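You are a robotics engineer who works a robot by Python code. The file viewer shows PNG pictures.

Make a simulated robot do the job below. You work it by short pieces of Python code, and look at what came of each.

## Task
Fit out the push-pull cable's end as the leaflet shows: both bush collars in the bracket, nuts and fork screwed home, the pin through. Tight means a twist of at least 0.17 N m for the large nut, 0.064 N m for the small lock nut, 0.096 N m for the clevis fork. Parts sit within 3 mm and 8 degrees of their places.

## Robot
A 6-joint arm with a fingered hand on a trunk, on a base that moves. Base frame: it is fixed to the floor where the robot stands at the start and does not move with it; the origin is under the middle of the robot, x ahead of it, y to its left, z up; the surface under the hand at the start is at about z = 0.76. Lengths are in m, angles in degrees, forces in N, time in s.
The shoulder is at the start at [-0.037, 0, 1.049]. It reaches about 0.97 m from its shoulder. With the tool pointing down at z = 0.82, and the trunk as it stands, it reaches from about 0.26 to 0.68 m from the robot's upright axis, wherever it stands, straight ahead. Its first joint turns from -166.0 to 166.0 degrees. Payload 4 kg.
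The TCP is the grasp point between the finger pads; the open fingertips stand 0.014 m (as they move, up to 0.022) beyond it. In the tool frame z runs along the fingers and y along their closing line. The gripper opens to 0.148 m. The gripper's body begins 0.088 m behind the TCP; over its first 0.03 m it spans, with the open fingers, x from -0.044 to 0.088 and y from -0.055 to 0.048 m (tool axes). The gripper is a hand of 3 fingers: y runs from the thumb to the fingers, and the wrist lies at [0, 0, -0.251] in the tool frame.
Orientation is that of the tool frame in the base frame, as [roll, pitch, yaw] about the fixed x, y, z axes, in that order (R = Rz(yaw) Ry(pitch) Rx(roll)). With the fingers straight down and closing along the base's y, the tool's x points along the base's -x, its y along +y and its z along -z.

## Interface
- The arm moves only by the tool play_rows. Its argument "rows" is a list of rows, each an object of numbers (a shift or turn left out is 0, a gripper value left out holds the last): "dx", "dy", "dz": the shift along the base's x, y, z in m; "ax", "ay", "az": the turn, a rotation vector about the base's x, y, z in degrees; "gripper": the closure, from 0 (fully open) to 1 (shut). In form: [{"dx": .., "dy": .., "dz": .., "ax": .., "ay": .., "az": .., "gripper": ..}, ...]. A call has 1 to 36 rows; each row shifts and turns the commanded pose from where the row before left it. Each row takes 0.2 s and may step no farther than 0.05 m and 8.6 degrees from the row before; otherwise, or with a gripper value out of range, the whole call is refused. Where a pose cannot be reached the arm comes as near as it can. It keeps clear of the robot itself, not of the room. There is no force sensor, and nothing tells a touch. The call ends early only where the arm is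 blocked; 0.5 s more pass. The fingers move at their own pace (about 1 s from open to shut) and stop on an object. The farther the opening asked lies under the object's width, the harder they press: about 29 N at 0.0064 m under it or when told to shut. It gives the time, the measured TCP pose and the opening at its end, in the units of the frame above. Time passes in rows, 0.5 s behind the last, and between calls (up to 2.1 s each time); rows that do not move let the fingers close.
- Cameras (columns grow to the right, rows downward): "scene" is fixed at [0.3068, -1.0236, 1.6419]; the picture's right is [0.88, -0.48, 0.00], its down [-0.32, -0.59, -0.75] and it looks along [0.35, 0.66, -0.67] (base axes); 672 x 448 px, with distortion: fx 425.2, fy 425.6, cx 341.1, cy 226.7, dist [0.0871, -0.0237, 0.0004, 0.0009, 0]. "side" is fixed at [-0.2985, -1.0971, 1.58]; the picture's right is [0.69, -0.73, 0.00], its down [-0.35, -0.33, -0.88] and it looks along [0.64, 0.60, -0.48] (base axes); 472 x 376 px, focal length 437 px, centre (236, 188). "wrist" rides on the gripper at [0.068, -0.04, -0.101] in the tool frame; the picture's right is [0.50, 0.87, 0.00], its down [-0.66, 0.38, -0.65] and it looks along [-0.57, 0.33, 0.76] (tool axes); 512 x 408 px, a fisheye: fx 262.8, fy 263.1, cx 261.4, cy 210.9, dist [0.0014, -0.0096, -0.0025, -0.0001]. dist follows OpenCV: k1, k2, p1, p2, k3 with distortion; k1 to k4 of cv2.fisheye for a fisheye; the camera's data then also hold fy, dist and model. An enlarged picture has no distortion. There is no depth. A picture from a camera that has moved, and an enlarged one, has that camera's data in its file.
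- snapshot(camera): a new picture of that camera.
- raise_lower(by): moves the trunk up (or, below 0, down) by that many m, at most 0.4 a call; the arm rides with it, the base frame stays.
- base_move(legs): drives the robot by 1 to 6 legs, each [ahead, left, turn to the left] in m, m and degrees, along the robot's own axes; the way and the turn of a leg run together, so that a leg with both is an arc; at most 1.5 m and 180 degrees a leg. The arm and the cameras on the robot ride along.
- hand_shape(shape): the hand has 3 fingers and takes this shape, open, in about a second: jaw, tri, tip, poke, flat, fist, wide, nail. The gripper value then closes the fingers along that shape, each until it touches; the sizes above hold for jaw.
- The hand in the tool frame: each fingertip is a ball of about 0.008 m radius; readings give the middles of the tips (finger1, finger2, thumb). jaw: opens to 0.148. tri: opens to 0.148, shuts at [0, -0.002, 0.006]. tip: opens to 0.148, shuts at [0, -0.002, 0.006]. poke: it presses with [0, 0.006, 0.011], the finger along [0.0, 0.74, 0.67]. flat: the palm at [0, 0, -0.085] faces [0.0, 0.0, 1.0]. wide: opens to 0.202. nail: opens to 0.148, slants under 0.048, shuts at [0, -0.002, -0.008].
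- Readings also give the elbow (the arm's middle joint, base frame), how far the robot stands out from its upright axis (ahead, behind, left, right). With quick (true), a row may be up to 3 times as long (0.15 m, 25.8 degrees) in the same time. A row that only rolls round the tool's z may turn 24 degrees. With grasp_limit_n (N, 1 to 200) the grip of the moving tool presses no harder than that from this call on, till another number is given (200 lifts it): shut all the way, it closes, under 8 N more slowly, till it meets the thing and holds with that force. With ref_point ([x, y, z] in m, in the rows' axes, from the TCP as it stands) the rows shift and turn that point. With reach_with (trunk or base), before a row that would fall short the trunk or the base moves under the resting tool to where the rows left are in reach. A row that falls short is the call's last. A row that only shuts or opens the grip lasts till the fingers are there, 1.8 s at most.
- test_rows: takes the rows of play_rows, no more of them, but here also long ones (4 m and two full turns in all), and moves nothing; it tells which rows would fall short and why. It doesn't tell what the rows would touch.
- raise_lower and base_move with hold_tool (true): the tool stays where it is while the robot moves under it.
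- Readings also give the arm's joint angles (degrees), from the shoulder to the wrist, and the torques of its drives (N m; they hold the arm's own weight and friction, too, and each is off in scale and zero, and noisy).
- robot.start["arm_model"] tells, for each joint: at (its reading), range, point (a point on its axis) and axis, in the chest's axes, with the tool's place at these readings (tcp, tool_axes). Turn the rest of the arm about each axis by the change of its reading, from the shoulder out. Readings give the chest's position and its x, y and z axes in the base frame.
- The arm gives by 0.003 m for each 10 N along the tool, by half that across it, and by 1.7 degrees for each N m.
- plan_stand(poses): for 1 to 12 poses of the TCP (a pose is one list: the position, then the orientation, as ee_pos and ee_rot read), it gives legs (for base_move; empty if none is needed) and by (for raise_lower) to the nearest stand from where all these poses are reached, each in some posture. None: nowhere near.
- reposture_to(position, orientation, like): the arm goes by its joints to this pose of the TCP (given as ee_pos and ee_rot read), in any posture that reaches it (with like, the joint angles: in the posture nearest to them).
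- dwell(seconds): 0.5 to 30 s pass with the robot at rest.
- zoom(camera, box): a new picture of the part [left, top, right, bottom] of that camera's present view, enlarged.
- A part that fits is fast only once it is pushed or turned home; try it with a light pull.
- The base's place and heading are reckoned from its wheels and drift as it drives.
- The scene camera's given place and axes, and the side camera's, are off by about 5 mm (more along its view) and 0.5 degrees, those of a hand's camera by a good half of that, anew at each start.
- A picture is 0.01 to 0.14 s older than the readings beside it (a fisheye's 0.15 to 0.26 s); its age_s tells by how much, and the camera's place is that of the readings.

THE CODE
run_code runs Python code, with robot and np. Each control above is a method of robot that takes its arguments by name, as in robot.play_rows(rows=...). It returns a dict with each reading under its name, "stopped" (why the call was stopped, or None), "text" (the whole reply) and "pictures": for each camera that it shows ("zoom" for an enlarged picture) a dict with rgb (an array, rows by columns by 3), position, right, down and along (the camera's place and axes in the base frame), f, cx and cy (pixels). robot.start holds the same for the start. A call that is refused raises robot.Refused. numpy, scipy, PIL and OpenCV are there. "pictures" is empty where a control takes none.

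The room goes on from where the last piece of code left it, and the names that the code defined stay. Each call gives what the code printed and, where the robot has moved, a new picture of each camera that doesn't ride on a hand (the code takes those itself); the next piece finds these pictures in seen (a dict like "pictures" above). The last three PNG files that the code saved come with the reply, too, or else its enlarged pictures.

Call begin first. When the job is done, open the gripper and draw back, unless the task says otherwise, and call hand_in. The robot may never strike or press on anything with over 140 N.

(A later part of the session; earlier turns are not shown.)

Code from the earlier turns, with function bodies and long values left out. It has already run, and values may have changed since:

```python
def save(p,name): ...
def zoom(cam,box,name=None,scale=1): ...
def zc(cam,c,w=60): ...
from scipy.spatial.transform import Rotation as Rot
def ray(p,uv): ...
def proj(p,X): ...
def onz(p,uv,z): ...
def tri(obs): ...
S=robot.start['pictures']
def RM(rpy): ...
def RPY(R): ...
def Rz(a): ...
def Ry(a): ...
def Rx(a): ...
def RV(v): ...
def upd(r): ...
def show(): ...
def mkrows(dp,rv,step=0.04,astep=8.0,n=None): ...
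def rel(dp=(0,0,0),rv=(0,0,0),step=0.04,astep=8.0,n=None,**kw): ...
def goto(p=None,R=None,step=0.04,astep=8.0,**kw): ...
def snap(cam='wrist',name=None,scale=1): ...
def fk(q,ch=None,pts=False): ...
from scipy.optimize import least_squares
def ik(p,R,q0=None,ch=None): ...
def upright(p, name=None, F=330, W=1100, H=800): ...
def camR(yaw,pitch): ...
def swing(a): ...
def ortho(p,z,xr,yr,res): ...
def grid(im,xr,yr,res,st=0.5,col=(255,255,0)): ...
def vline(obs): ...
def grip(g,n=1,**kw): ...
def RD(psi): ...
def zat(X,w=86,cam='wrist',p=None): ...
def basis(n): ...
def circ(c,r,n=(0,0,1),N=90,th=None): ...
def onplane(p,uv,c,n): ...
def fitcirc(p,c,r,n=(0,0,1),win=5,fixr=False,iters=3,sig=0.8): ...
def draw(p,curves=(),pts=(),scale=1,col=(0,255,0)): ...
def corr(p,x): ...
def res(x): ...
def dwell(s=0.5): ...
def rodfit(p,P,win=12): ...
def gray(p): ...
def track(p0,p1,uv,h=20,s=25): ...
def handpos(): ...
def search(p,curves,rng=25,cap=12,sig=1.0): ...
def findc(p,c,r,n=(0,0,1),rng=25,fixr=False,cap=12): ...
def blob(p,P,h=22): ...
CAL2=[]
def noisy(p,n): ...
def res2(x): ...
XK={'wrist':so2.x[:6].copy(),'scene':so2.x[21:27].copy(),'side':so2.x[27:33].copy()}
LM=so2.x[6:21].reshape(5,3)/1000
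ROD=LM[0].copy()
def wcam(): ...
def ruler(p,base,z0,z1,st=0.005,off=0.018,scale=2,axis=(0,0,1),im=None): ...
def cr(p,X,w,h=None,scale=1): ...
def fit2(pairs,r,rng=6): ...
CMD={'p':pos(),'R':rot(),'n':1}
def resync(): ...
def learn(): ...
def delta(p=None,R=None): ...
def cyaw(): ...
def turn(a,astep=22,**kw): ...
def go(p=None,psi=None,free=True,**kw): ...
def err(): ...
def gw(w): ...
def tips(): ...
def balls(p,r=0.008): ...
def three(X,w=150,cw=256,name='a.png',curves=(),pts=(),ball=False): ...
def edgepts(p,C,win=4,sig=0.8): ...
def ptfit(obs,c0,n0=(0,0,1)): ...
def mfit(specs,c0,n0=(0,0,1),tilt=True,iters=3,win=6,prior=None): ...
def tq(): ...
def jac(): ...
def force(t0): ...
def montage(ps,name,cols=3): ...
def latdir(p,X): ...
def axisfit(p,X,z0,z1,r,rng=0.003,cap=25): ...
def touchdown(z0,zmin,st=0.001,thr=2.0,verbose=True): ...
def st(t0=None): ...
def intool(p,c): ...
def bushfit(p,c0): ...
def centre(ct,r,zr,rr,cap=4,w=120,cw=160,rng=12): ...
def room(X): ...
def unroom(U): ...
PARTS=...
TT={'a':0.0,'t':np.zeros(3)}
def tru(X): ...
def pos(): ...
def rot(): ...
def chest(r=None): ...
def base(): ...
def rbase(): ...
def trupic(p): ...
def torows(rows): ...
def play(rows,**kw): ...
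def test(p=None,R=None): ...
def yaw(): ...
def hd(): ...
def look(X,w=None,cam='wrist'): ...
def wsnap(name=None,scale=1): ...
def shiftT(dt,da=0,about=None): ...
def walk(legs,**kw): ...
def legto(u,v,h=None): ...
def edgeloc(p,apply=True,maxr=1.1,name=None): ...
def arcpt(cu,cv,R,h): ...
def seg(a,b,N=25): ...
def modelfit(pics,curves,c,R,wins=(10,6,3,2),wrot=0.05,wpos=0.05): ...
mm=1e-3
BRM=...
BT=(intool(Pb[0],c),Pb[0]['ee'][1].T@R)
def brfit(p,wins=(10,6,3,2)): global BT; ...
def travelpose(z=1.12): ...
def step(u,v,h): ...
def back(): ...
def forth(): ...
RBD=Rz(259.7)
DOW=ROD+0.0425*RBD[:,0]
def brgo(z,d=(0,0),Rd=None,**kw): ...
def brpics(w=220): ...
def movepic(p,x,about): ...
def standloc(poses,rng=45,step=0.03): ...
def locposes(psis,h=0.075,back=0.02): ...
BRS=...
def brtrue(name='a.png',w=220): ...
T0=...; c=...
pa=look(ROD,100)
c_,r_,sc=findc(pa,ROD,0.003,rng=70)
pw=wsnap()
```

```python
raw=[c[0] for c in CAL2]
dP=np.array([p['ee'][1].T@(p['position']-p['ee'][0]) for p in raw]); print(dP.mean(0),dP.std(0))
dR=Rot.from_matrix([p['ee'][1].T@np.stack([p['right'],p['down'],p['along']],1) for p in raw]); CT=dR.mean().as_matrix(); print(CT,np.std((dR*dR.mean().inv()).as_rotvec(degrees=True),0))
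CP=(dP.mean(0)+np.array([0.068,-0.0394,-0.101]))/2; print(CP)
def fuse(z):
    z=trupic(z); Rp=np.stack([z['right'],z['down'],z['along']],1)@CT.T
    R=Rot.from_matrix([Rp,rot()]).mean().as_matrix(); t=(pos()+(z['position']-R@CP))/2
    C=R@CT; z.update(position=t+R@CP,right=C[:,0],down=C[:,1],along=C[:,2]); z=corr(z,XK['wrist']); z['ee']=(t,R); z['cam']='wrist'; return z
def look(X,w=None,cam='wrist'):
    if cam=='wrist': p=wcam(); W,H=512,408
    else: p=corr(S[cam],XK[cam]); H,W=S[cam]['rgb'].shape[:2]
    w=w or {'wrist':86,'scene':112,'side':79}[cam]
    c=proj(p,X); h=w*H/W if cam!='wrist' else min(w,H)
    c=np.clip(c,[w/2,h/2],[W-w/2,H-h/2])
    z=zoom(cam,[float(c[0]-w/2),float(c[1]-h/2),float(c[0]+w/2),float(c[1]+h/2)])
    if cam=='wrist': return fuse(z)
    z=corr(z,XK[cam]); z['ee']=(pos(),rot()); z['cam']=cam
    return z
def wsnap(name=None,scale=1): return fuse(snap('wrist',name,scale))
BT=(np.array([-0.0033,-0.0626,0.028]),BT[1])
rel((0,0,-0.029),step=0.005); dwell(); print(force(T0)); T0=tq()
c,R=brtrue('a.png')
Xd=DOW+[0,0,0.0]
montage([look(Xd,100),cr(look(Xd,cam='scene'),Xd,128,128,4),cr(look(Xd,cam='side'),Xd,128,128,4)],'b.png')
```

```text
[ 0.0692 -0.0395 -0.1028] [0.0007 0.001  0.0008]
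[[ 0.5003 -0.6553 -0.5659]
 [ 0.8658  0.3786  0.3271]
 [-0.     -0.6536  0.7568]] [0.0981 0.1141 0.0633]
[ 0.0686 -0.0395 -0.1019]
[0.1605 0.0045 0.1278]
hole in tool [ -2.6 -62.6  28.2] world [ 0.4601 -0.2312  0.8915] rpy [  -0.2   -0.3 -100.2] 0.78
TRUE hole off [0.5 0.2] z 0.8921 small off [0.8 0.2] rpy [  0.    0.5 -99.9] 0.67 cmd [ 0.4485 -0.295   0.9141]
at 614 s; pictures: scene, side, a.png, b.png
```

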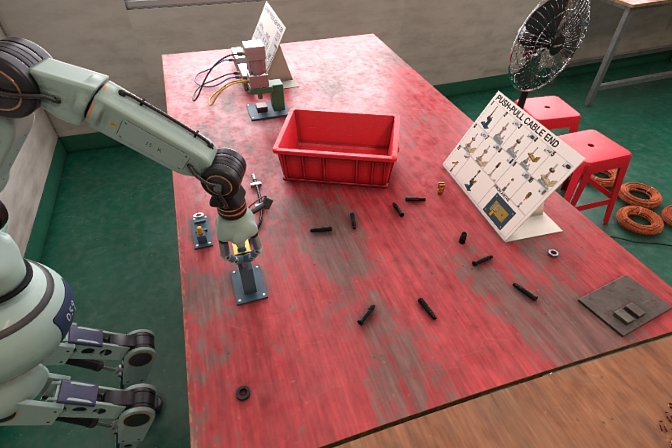

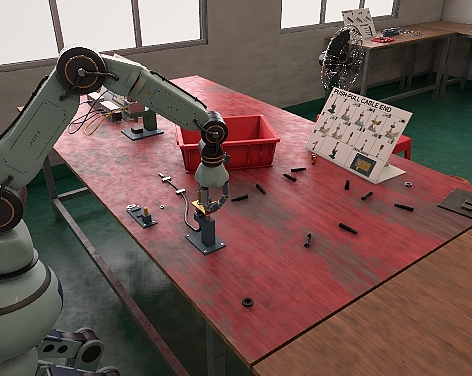

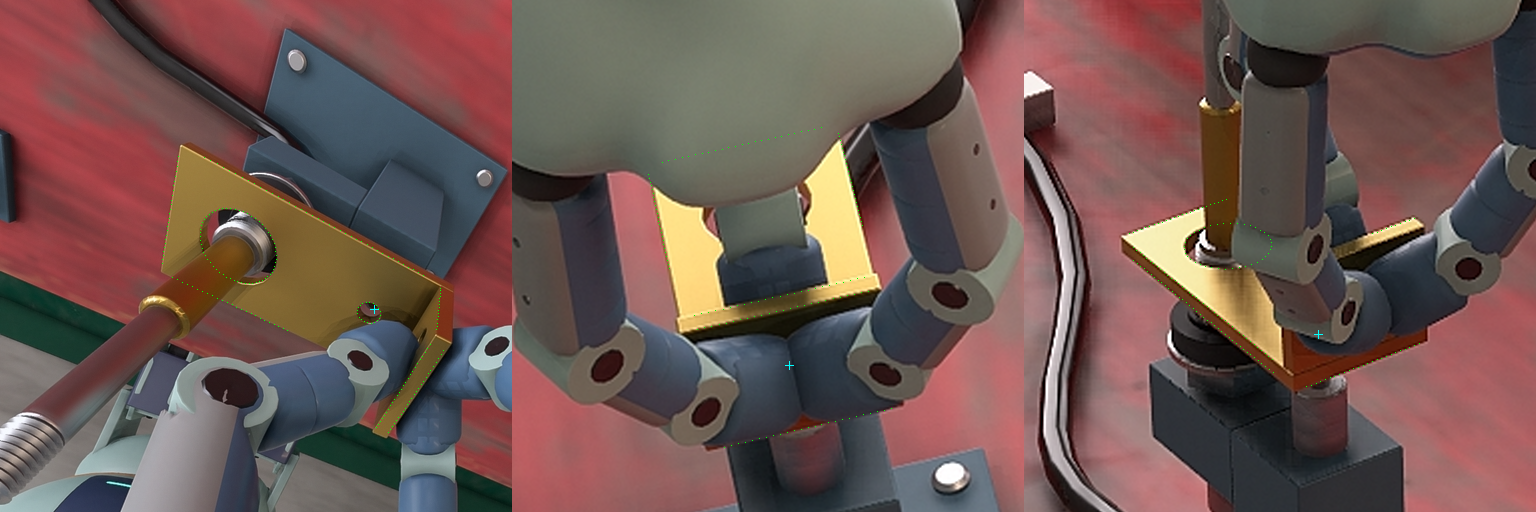

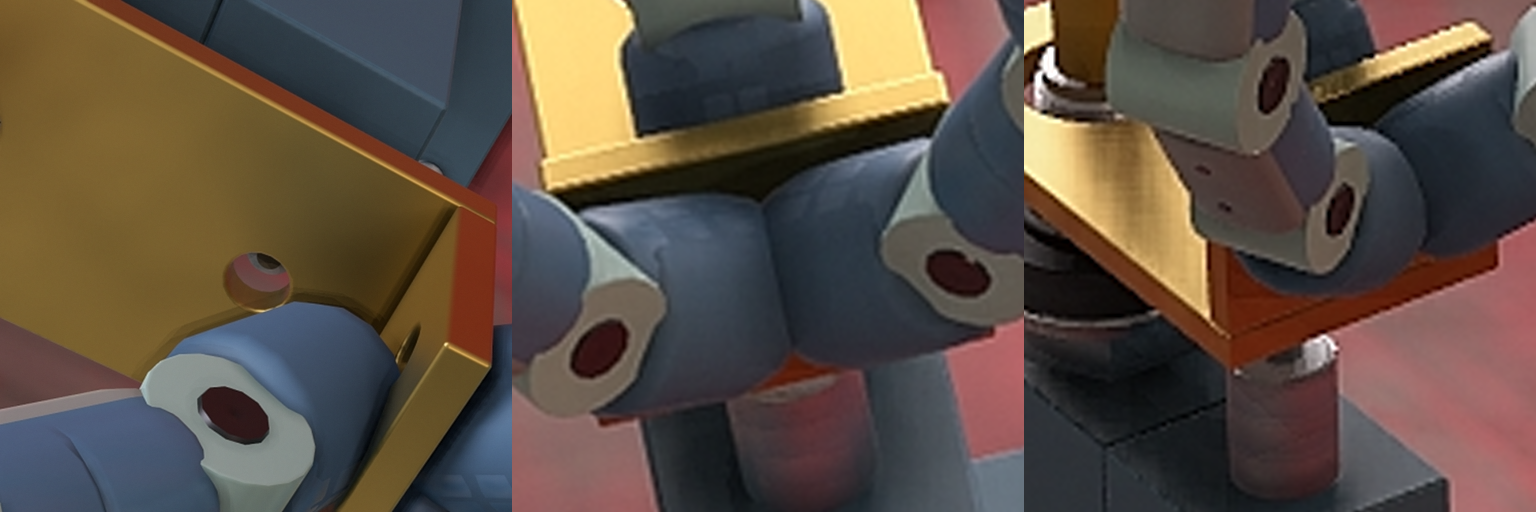

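```python
rel((-0.0004,0,0))
for i in range(14):
    rel((0,0,-0.0015)); dwell(); F=force(T0); print(np.round(CMD['p'][2]-0.022,4),np.round(F,1))
    if F[2]>3 or np.linalg.norm(F[:2])>3: break
c,R=brtrue('a.png')
```

```text
0.8906 [-0.1 -0.1  0.1]
0.8891 [-0.1 -0.2  0.2]
0.8876 [-0.1 -0.2 -0.1]
0.8861 [-0.2 -0.1  0.3]
0.8846 [-0.2 -0.   0.4]
0.8831 [-0.2 -0.1  0.3]
0.8816 [-0.  -0.   0.4]
0.8801 [-0.  -0.2 -0. ]
0.8786 [-0.  -0.8  0.4]
0.8771 [-0.4 -1.2  0.9]
0.8756 [-0.1 -0.9  2. ]
0.8741 [-0.2 -0.5  4.4]
hole in tool [ -2.5 -63.4  24.6] world [ 0.4592 -0.2313  0.8787] rpy [  -0.2    2.6 -100.1] 0.7
TRUE hole off [-0.  -0.1] z 0.8802 small off [ 0.1 -0.1] rpy [  -0.1    3.5 -100.1] 0.61 cmd [ 0.4481 -0.295   0.8961]
at 626 s; pictures: scene, side, a.png
```

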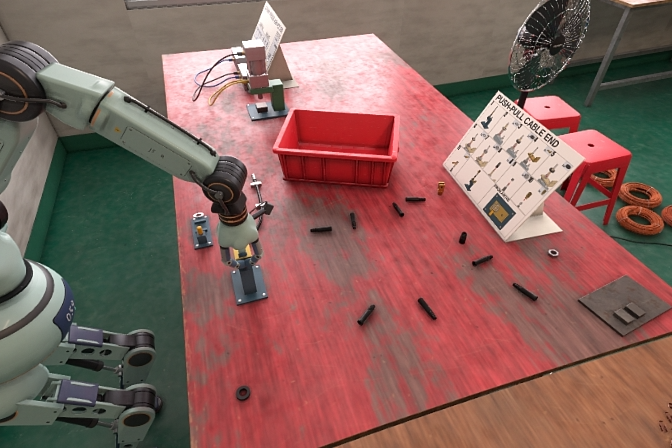

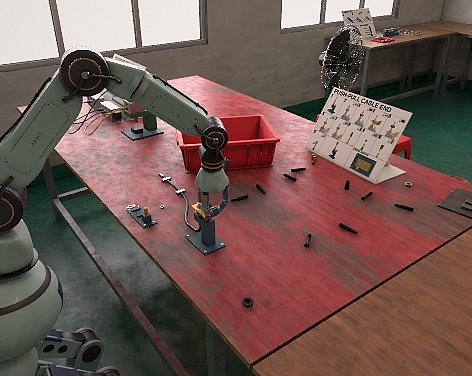

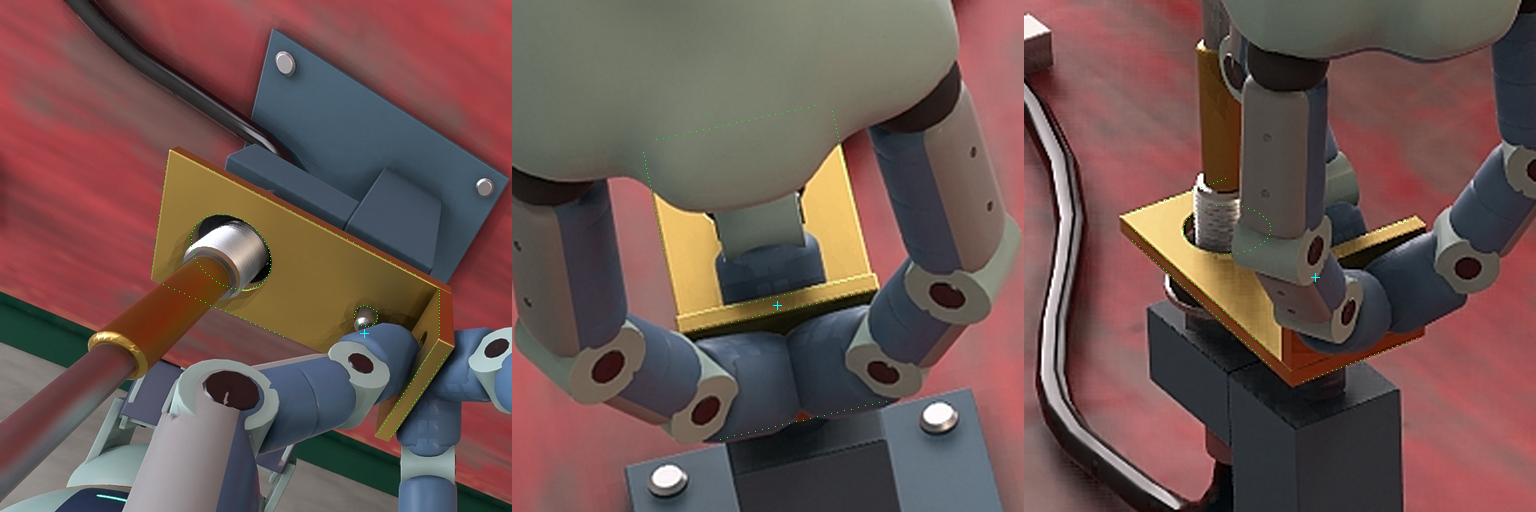

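```python
Xh=np.array([ROD[0],ROD[1],0.876])
a=look(Xh,86); b=cr(look(Xh,cam='side'),Xh,128,128,4)
montage([a,ruler(b,ROD*[1,1,0],0.855,0.895,scale=1,off=-0.028),draw(b,[circ(Xh*[1,1,0]+[0,0,0.8655],0.016)])],'a.png')
```

```text
at 626 s; pictures: a.png
```

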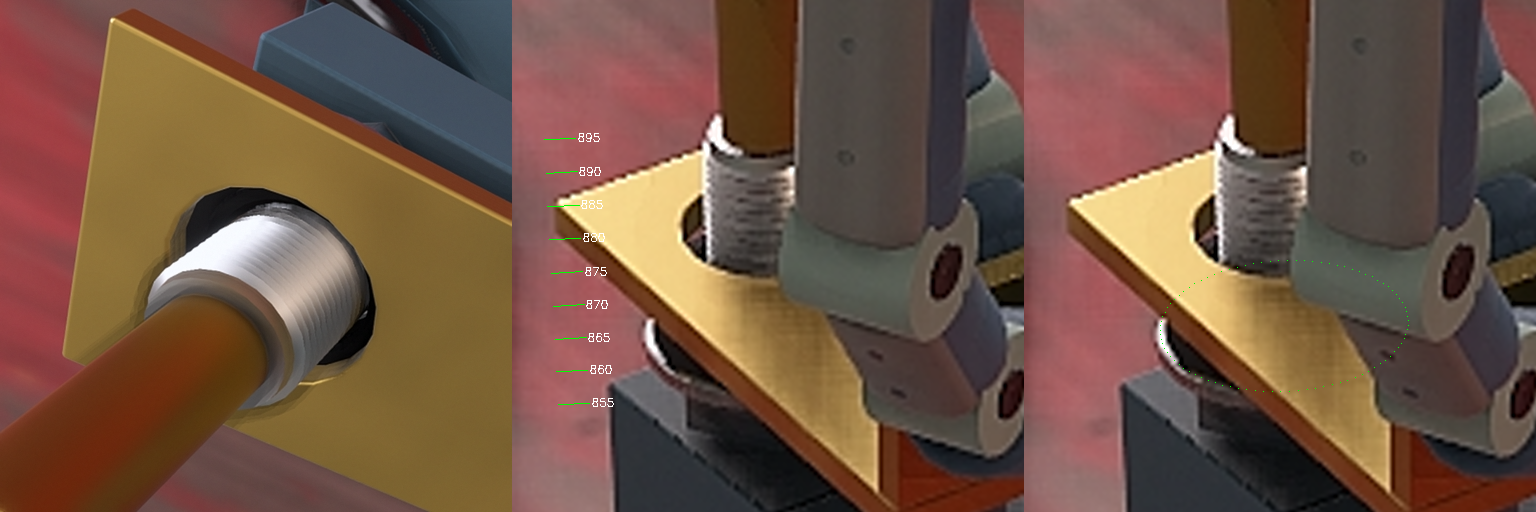

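```python
rel((0,0,0.003)); dwell(); print(force(T0)); c,R=brtrue('b.png')
grip(gw(0.016),2); grip(gw(0.022),2); dwell(); print(force(T0))
goto(CMD['p']+[0,0,0.045],step=0.006); dwell(); print(force(T0))
goto(CMD['p']+[0,0,0.09],step=0.02); go(None,-12); grip(gw(0.12))
go([ROD[0],ROD[1]-0.01,1.0],-20)
a=look(Xh+[0,-0.015,0],120); b=cr(look(Xh,cam='side'),Xh+[0,-0.015,0],170,170,3); s_=cr(look(Xh,cam='scene'),Xh+[0,-0.015,0],200,200,2.56)
c,R,q=modelfit([s_,b],BRS,Xh,RBD,wins=(12,8,4,3),wrot=0.3); print(c-Xh,RPY(R),q)
montage([a,s_,b],'a.png')
```

```text
[-0.0611  0.3069  0.8922]
hole in tool [ -2.5 -63.1  25.8] world [ 0.4593 -0.2314  0.8781] rpy [  -0.4    1.8 -100.3] 0.69
TRUE hole off [ 0.1 -0. ] z 0.8793 small off [0.3 0. ] rpy [  -0.5    2.6 -100.1] 0.62 cmd [ 0.4481 -0.295   0.8991]
[-0.073   0.0463  1.9597]
[-0.2175  0.2645  0.9934]
[0.0006 0.0006 0.0026] [  -1.5444    2.2476 -100.6736] 0.610223642172524
at 637 s; pictures: scene, side, b.png, a.png
```

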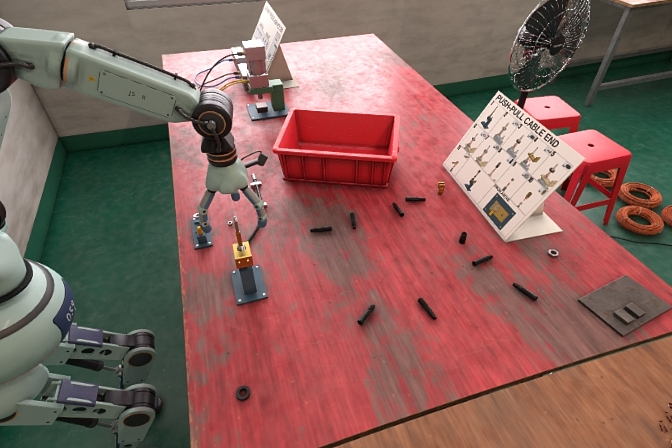

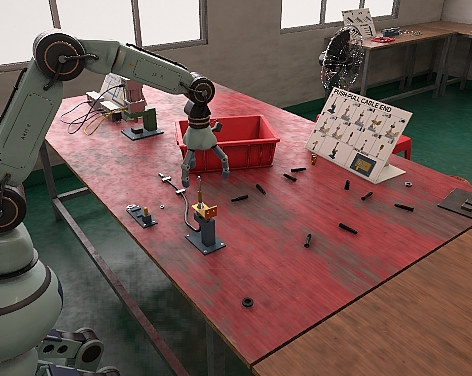

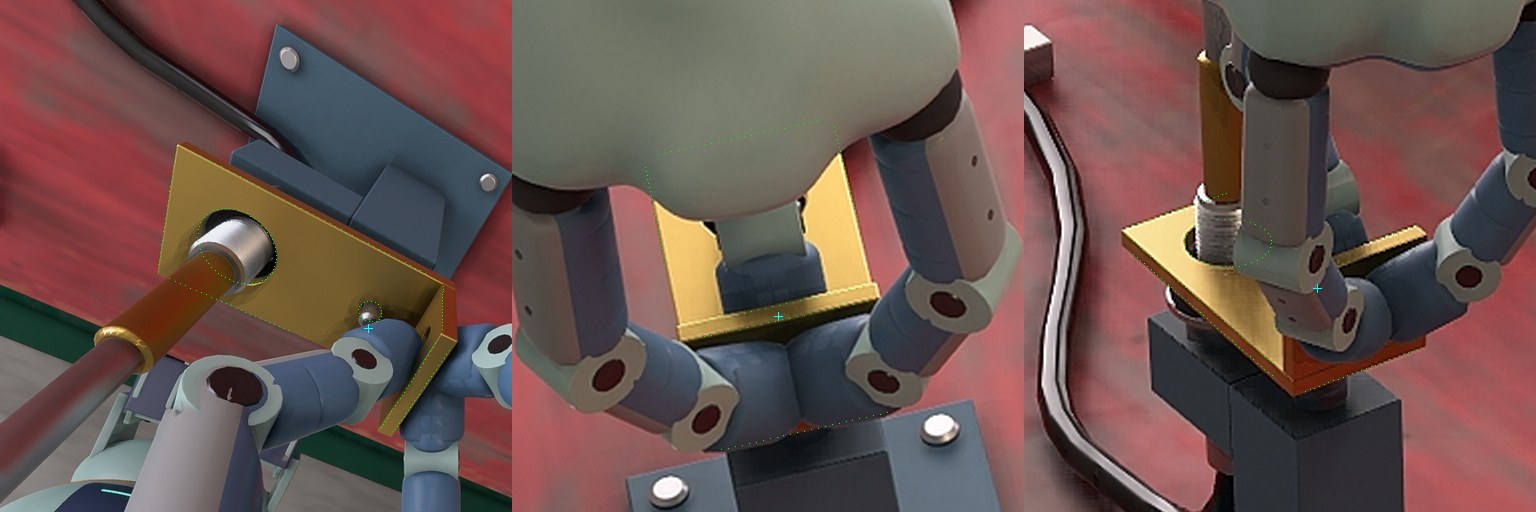

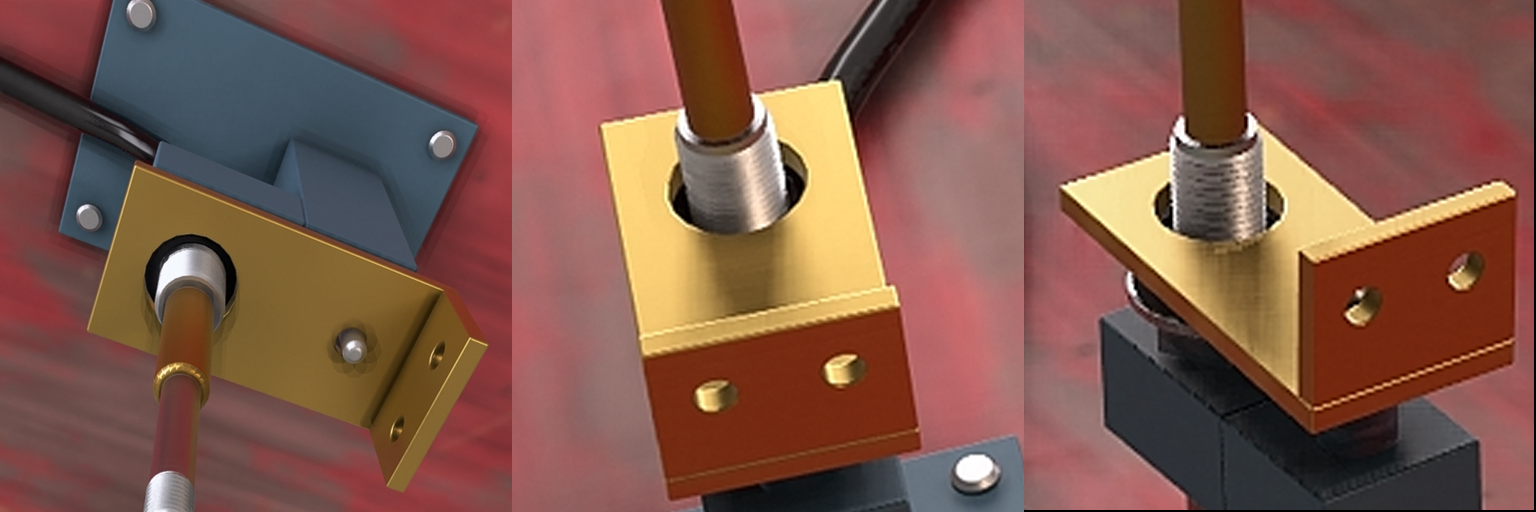

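```python
def viewpose(X,az,el,dist):
    """tool pose for the wrist camera to look at X from azimuth az, elevation el"""
    psi=az-30; ax_=np.array([-np.sin(np.radians(az)),np.cos(np.radians(az)),0]); R=RV(ax_*(49-el))@RD(psi)
    C=R@CT; cam=np.array(X)-dist*C[:,2]; return cam-R@CP,R
def sideview(X,az,el=6,dist=0.235,w=86):
    p,R=viewpose(X,az,el,dist)
    go([p[0],p[1],max(pos()[2],1.02)],az-30); t=test(p,R)
    if not t.startswith('every'): print(t); return None
    goto([p[0],p[1],max(p[2],0.96)],R); goto(p,R,step=0.02); dwell(); z=look(X+np.array([0,0,0.0]),w)
    goto([p[0],p[1],max(p[2]+0.05,1.02)],R); go(None,az-30); return z
def flip(p):
    q=dict(p); q['rgb']=np.asarray(p['rgb'])[::-1,::-1].copy(); H,W=q['rgb'].shape[:2]
    q['right']=-np.array(p['right']); q['down']=-np.array(p['down']); q['cx']=W-1-p['cx']; q['cy']=H-1-p['cy']; return q
go(pos()+[0,0,0.03])
X_=Xh+[0,0,0.012]
v1=flip(sideview(X_-[0,0,0.012],100,3))
montage([ruler(cr(v1,Xh,400,400,2.5),ROD*[1,1,0],0.855,0.9,st=0.002,scale=1,off=0.026)],'a.png',1)
```

```text
at 648 s; pictures: scene, side, a.png
```

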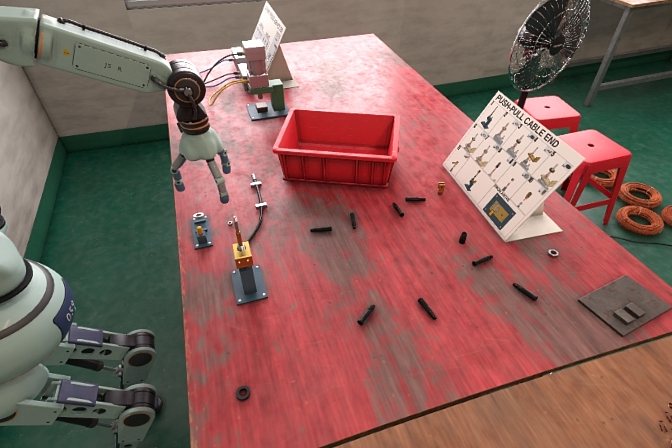

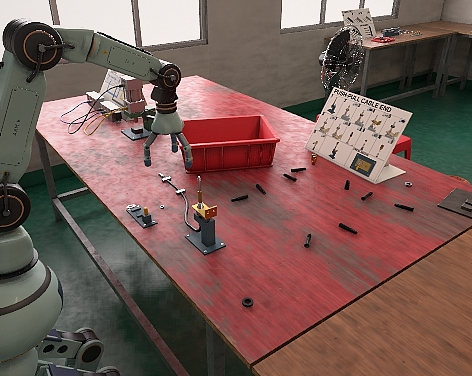

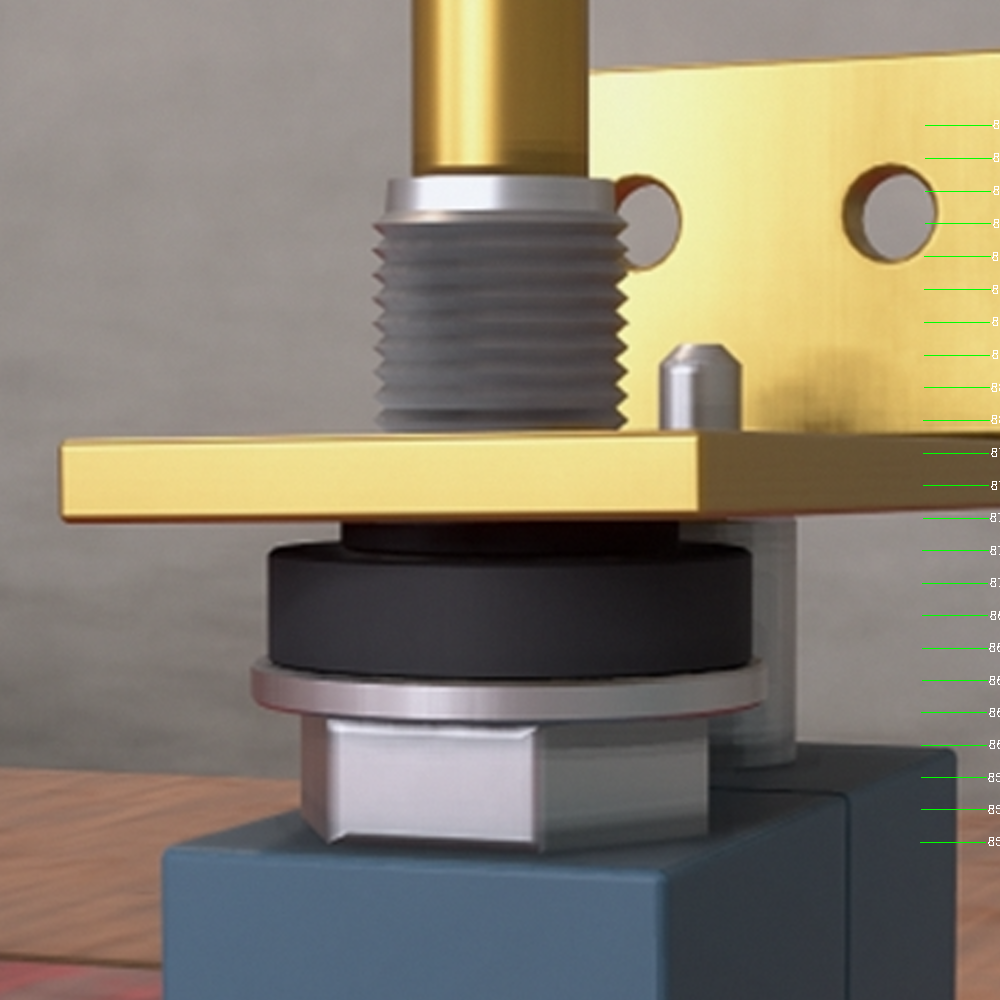

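```python
grip(gw(0.024),grasp_limit_n=10)
G=np.array([ROD[0],ROD[1],0])+0.0628*RBD[:,0]+[0,0.0005,0]
go(G+[0,0,1.02],-10.3); go(G+[0,0,0.935],-10.3,step=0.02); T0=tq(); go(G+[0,0,0.9045],-10.3,step=0.006); print(force(T0)); T0=tq()
for w in [0.015,0.008]: grip(gw(w),2); st(T0)
def brz():
    b=cr(look(Xh,cam='side'),Xh,256,256,2)
    e=[BRS[1][0],BRS[1][1],BRS[1][2]]
    return b
b0=brz(); uc=proj(b0,np.array([ROD[0],ROD[1],0.8786])+RBD@[-0.02,-0.02,0])
def dropz():
    b=brz(); u,m=track(b0,b,uc,22,20); d=(u-uc)/ (b0['f']/1.33/1000); return np.round(d,2),round(m,2),b
print(dropz()[:2])
Dp=np.array([DOW[0],DOW[1],0]); p0=CMD['p'].copy(); R0_=CMD['R'].copy()
for a_,dy in [(1.0,0),(2.0,0),(3.0,0),(1.5,-0.001),(0,-0.001)]:
    goto(Dp+Rz(a_)@(p0-Dp)+dy*np.array([0.18,0.98,0]),Rz(a_)@R0_); dwell(); d,m,b=dropz(); print(a_,dy,d,m,np.round(force(T0),1),tq()[6])
    if d[1]>1.2: break
montage([b0,b,look(Xh,100)],'a.png')
```

```text
[-1.0532  1.4476  1.7563]
0.0145 [[12.9, 8.3, 6.1], [-12.6, 7.4, 6.0], [0.2, -16.2, 6.4]] [-0.   0.3 -0.9] [ 3.   5.6 -2.6]
0.0117 [[6.8, 5.6, 3.2], [-5.9, 4.6, 3.3], [-0.8, -11.4, 5.4]] [-0.   0.1 -0.9] [ 2.7  4.6 -2.8]
(array([ 0., -0.]), 1.0)
1.0 0 [-0.07  0.04] 1.0 [ 2.4  4.5 -2.1] 0.0
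2.0 0 [-0.13 -0.01] 0.98 [ 1.6  1.7 -1.8] 0.0
3.0 0 [-0.2   0.05] 0.98 [ 1.4  1.  -1.9] -0.01
1.5 -0.001 [-0.26  0.08] 0.97 [ 3.   5.6 -1.8] 0.0
0 -0.001 [ 0.12 -0.11] 0.97 [ 3.   4.3 -2.1] 0.01
at 665 s; pictures: scene, side, a.png
```

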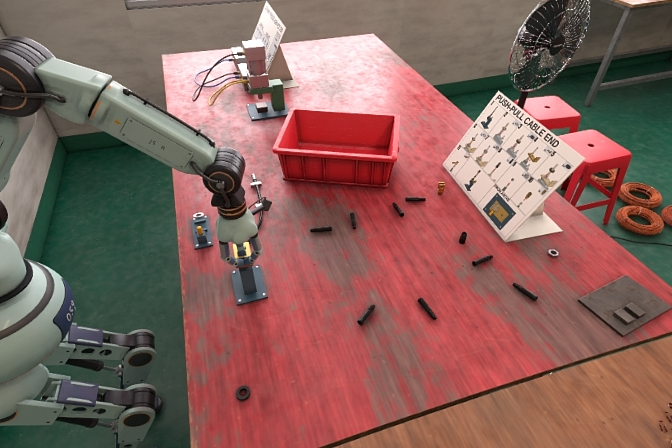

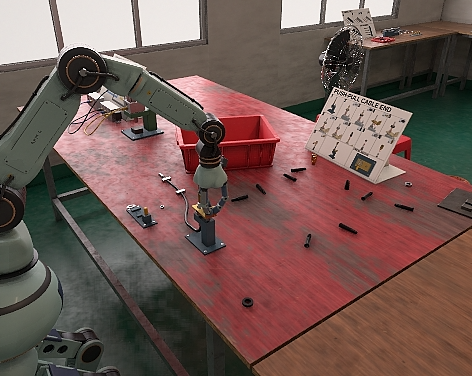

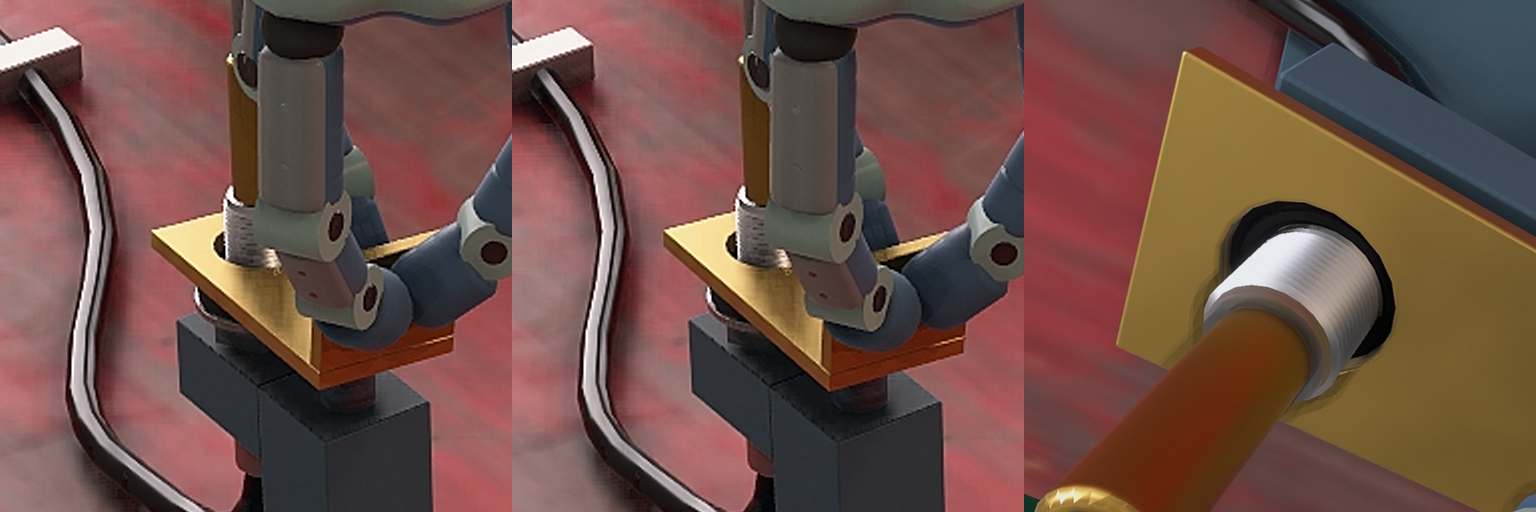

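```python
goto(p0+[0.0003,0.001,0.0],R0_); dwell(); print(force(T0))
grip(gw(0.015),2); grip(gw(0.021),2); dwell(); print(force(T0))
goto(CMD['p']+[0,0,0.04],step=0.006); goto(CMD['p']+[0,0,0.09],step=0.02); go(None,-12); grip(gw(0.12))
def brstand():
    b=cr(look(Xh,cam='side'),Xh+[0,-0.015,0],170,170,3); s_=cr(look(Xh,cam='scene'),Xh+[0,-0.015,0],200,200,2.56)
    c,R,q=modelfit([s_,b],BRS,Xh,RBD,wins=(12,8,4,3),wrot=0.3); print(np.round((c-Xh)*1000,2),RPY(R),q); return s_,b
s_,b=brstand()
v1=flip(sideview(Xh,100,3))
montage([cr(v1,Xh,400,400,1.28),s_,b],'a.png',3)
```

```text
[ 1.0098  0.2344 -2.2661]
[ 1.5455  0.9379 -2.6262]
[0.76 0.52 2.62] [  -1.6271    2.2254 -101.0356] 0.5732484076433121
at 685 s; pictures: scene, side, a.png
```

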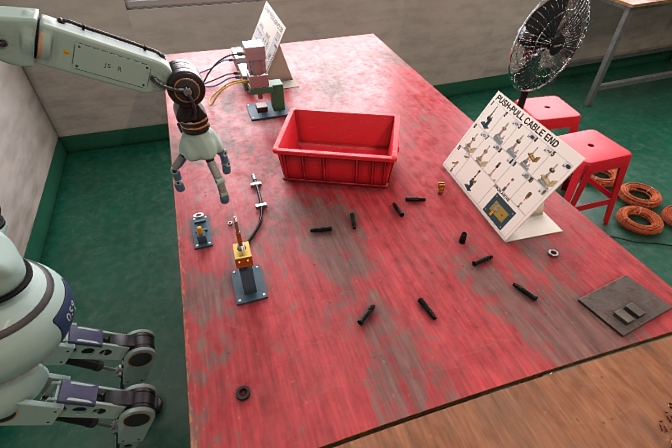

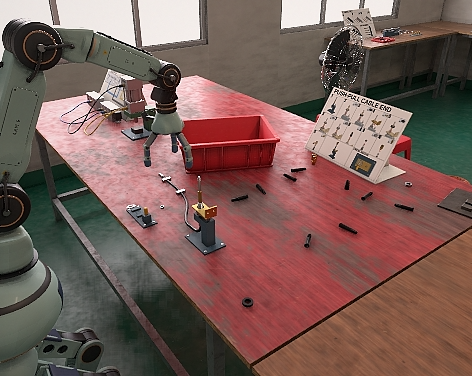

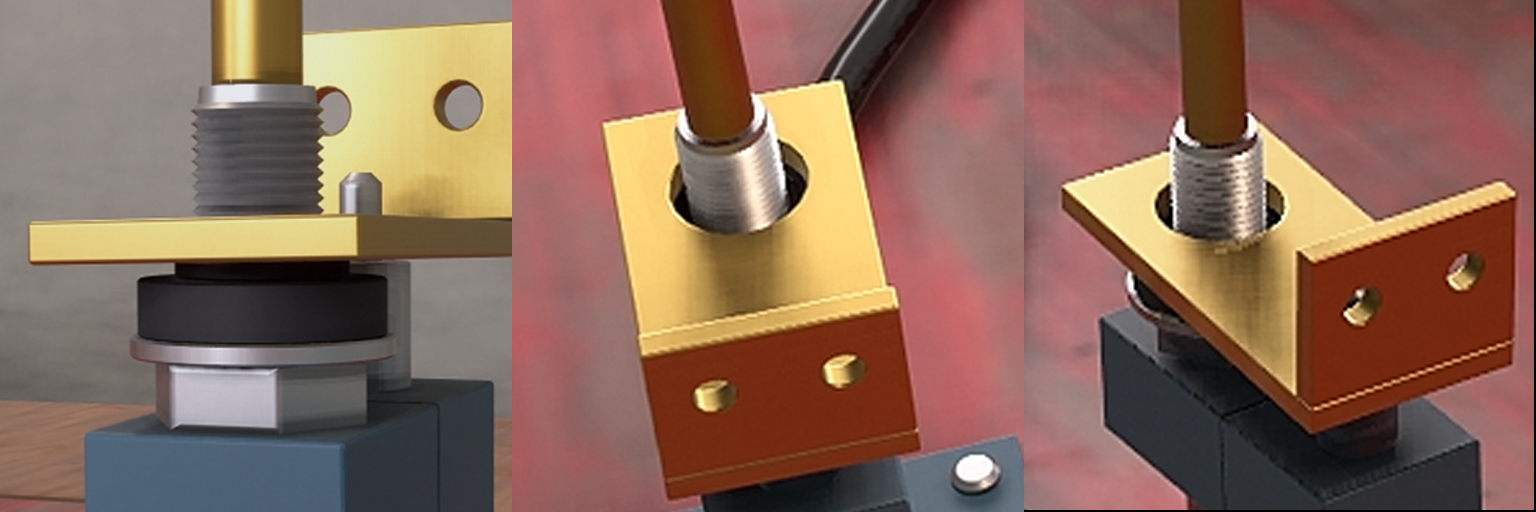

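```python
eu=unroom([1,0,0]); ev=unroom([0,1,0]); ez=np.array([0,0,1.])
grip(1.0,grasp_limit_n=10)
Rp=RV(ev*22)@RD(20)
tipc=np.array([ROD[0],ROD[1],0.8785])+0.045*eu+0.008*ev
Pp=tipc-Rp@[0,0,0.006]
go([Pp[0]+0.02,Pp[1],1.03],20); print(test(Pp,Rp))
goto(Pp+[0.01,0,0.10],Rp); goto(Pp,Rp,step=0.015); dwell(); T0=tq()
b0=brz(); uc=proj(b0,np.array([ROD[0],ROD[1],0.8786])+RBD@[-0.02,-0.02,0])
montage([b0,cr(look(Xh,cam='scene'),Xh,256,256,2),look(Xh+0.015*eu,150)],'a.png')
```

```text
every row is in reach
fingertips at the last pose, as now bent (base frame): [[0.491, -0.242, 0.873], [0.481, -0.246, 0.877], [0.483, -0.235, 0.878]]
at 697 s; pictures: scene, side, a.png
```

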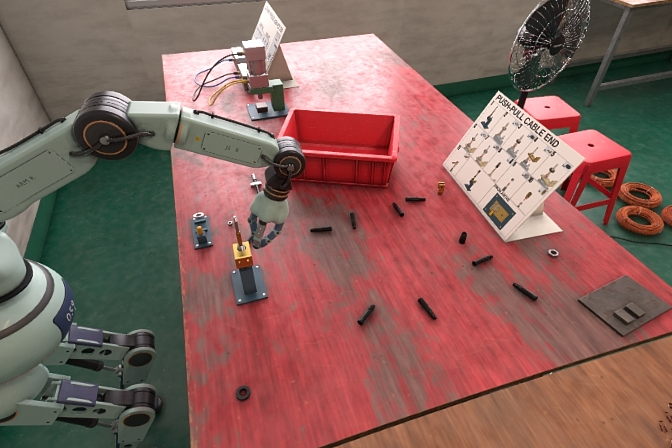

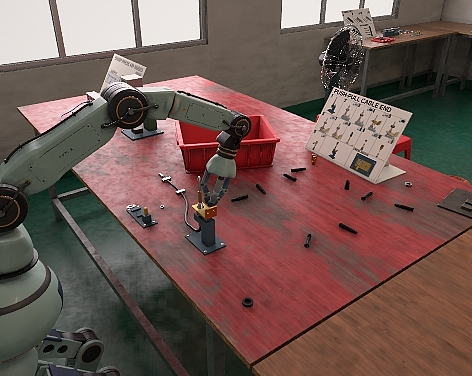

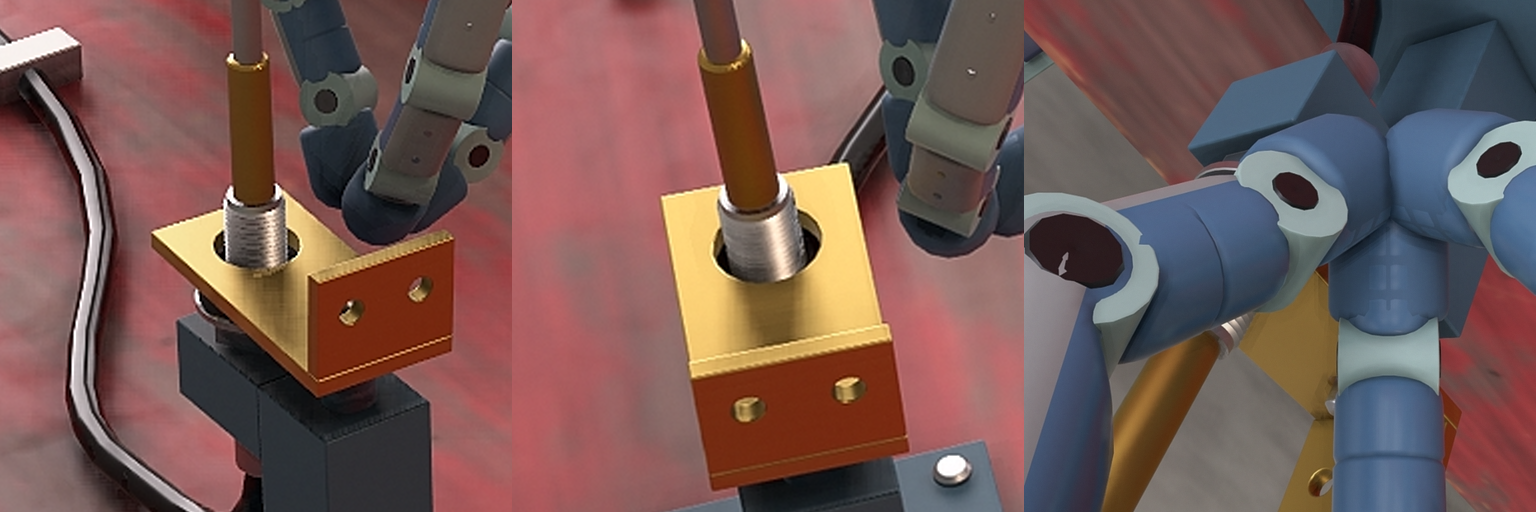

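```python
rel(-0.005*eu); dwell()
for i in range(16):
    rel(-0.0008*eu-0.0002*ev); dwell(); d,m,b=dropz(); F=force(T0); print(i,d,m,np.round(F,1))
    if d[1]>1.0 or d[0]<-2.6 or np.linalg.norm(F[:2])>2.5: break
montage([b0,b,cr(look(Xh,cam='scene'),Xh,256,256,2)],'a.png')
```

```text
0 [ 0.02 -0.01] 0.99 [0.1 0.  0.2]
1 [ 0.02 -0.01] 0.99 [ 0.   0.2 -0.1]
2 [ 0.02 -0.01] 0.99 [-0.   0.  -0.1]
3 [ 0.02 -0.01] 0.99 [-0.1 -0.  -0.2]
4 [ 0.02 -0.01] 0.99 [ 0.  -0.  -0.1]
5 [ 0. -0.] 1.0 [ 0.2 -0.   0.7]
6 [ 0. -0.] 1.0 [0.1 0.  0.1]
7 [ 0. -0.] 1.0 [0.1 0.  0.3]
8 [ 0. -0.] 1.0 [0.2 0.1 0.4]
9 [-0.41  2.56] 0.97 [0.2 0.1 0.3]
at 707 s; pictures: scene, side, a.png
```

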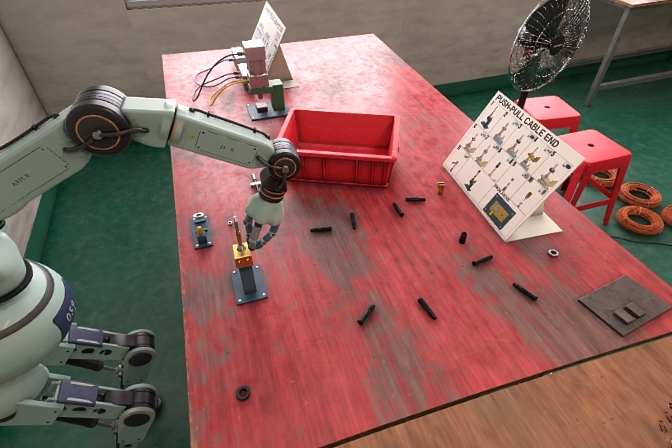

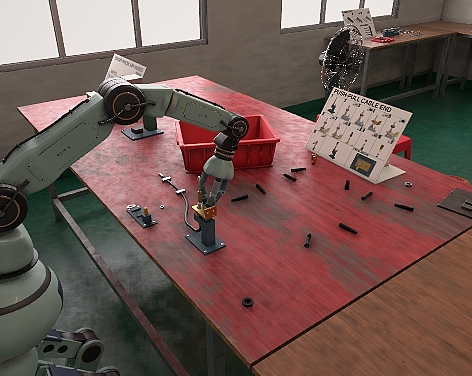

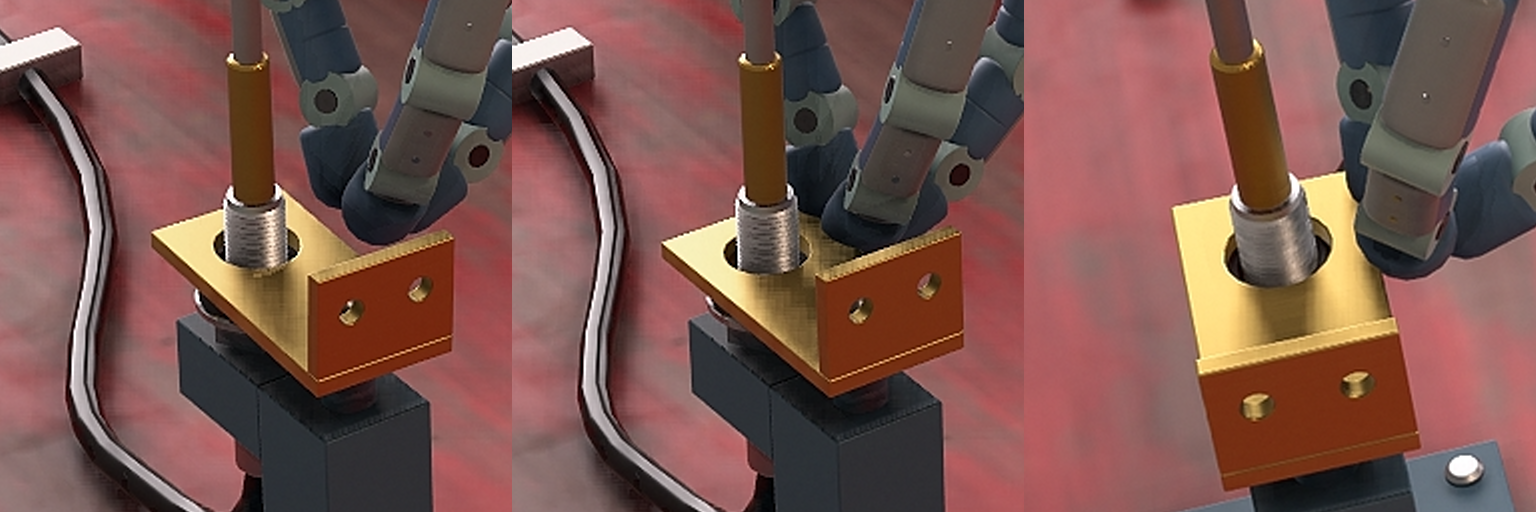

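```python
rel(0.015*eu,step=0.005); rel([0.01,0,0.14],step=0.03); go(None,20); grip(gw(0.12))
s_,b=brstand()
v1=flip(sideview(Xh,100,3))
BB=PARTS['bushB'].copy()
go([0.42,-0.12,1.05],70); go([0.36,-0.45,1.03],70); go([BB[0],BB[1],0.85],60); B1=look(BB,86)
go([BB[0],BB[1],0.85],140); B2=look(BB,86)
montage([cr(v1,Xh,400,400,1.28),B1,B2],'a.png',3)
```

```text
[0.3  0.79 0.82] [  -0.2322    0.0691 -100.5808] 0.60625
at 730 s; pictures: scene, side, a.png
```

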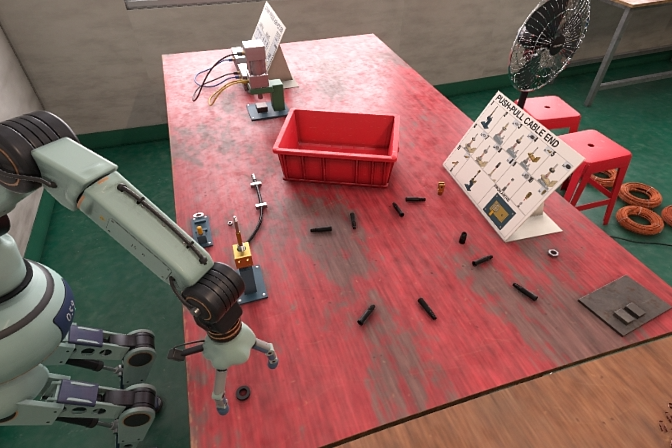

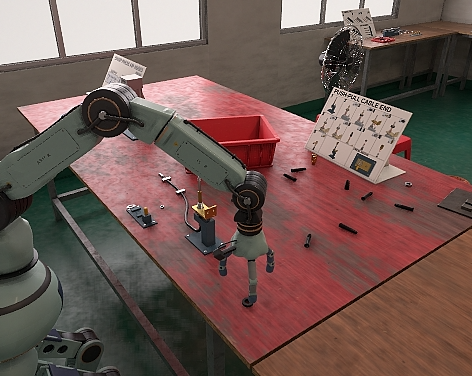

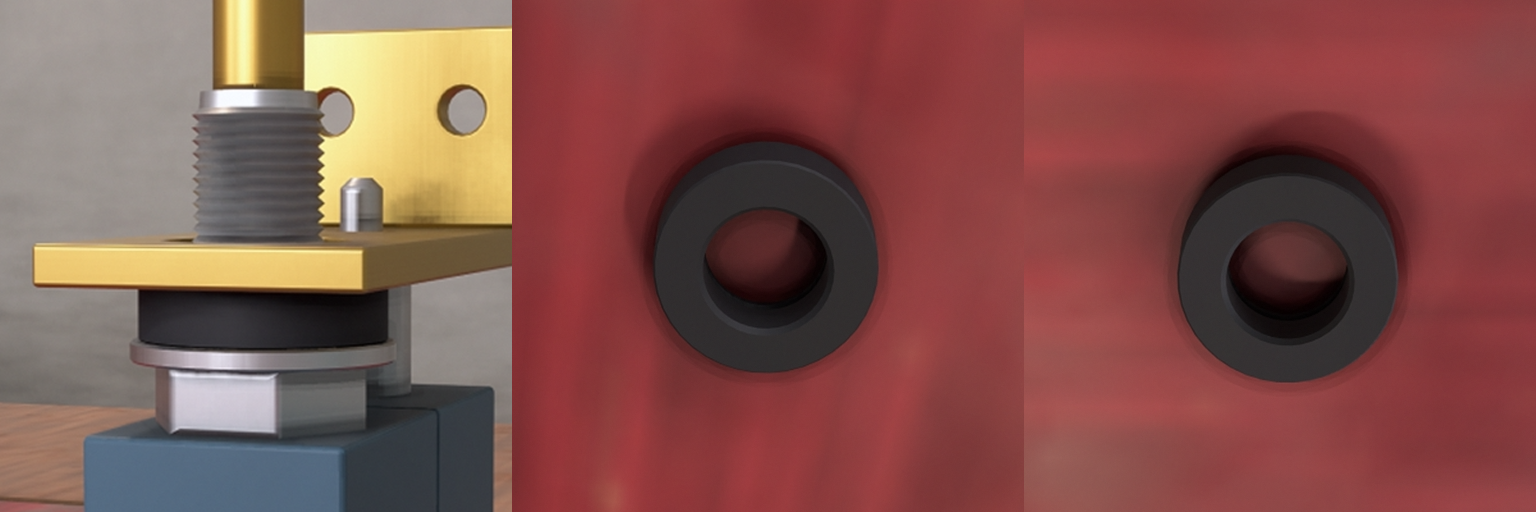

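```python
Xc,e=tri([(B1,(255,267)),(B2,(264,279))]); print(Xc,e)
f1=[findc(p,Xc,0.0148,rng=4,cap=5) for p in (B1,B2)]; f2=[findc(p,Xc,0.009,rng=4,cap=4) for p in (B1,B2)]; print(f1,f2)
BB=Xc.copy()
sb=cr(look(BB,cam='side'),BB,100,100,5.12)
upd(robot.hand_shape(shape='nail')); grip(gw(0.042),2)
go([BB[0],BB[1],0.79],110)
t0=touchdown(0.764,0.753,thr=1.6)
grip(1.0,grasp_limit_n=5); dwell(1); st(t0)
rel((0,0,0.012),step=0.006); dwell(0.5); st(t0)
for i in range(3):
    p=look(pos()+[0,0,0.006],130); c2,r,sc=findc(p,pos()+[0,0,0.009],0.009,rng=14,cap=4,fixr=True); print(intool(p,c2),sc); dwell(2)
P2=three(pos()+[0,0,0.005],w=130,cw=160,name=None); st()
montage([sb,P2[0],P2[2]],'a.png',3)
```

```text
[ 0.3459 -0.5338  0.7692] [0.27, 0.27]
[(array([ 0.3455, -0.5342,  0.7692]), np.float64(0.01500599812359868), np.float64(0.97)), (array([ 0.3466, -0.5342,  0.7692]), np.float64(0.014965235883657285), np.float64(0.95))] [(array([ 0.3455, -0.5343,  0.7692]), np.float64(0.009099761983553788), np.float64(0.84)), (array([ 0.3467, -0.5342,  0.7692]), np.float64(0.00907616380400938), np.float64(0.6))]
0.763 [0.1 0.6 0.5] [-0.   0.   0.4]
0.762 [ 0.  -0.4  0.8] [-0.1 -0.  -0.1]
0.761 [ 1.5 -0.4  0.7] [0.  0.1 0.2]
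0.76 [ 1.5 -0.3  1.5] [-0.   0.3  1.9]
0.0275 [[18.3, 9.4, -9.4], [-18.1, 10.0, -8.7], [0.2, -22.1, -8.4]] [-0.5  0.4 -0.8] [-0.3 -0.   1.5]
0.0274 [[18.3, 9.4, -9.4], [-18.1, 10.0, -8.7], [0.2, -22.1, -8.4]] [ 0.2  0.2 -1.5] [-0.1  0.2  0.2]
[-0.0005 -0.0002 -0.0087] 0.84
[-0.0006 -0.0002 -0.0087] 0.85
[-0.0002 -0.0008 -0.0087] 0.82
0.027 [[18.5, 10.4, -7.9], [-18.0, 9.2, -7.3], [0.2, -22.1, -8.4]] [ 0.2  0.2 -1.5]
at 751 s; pictures: scene, side, a.png
```

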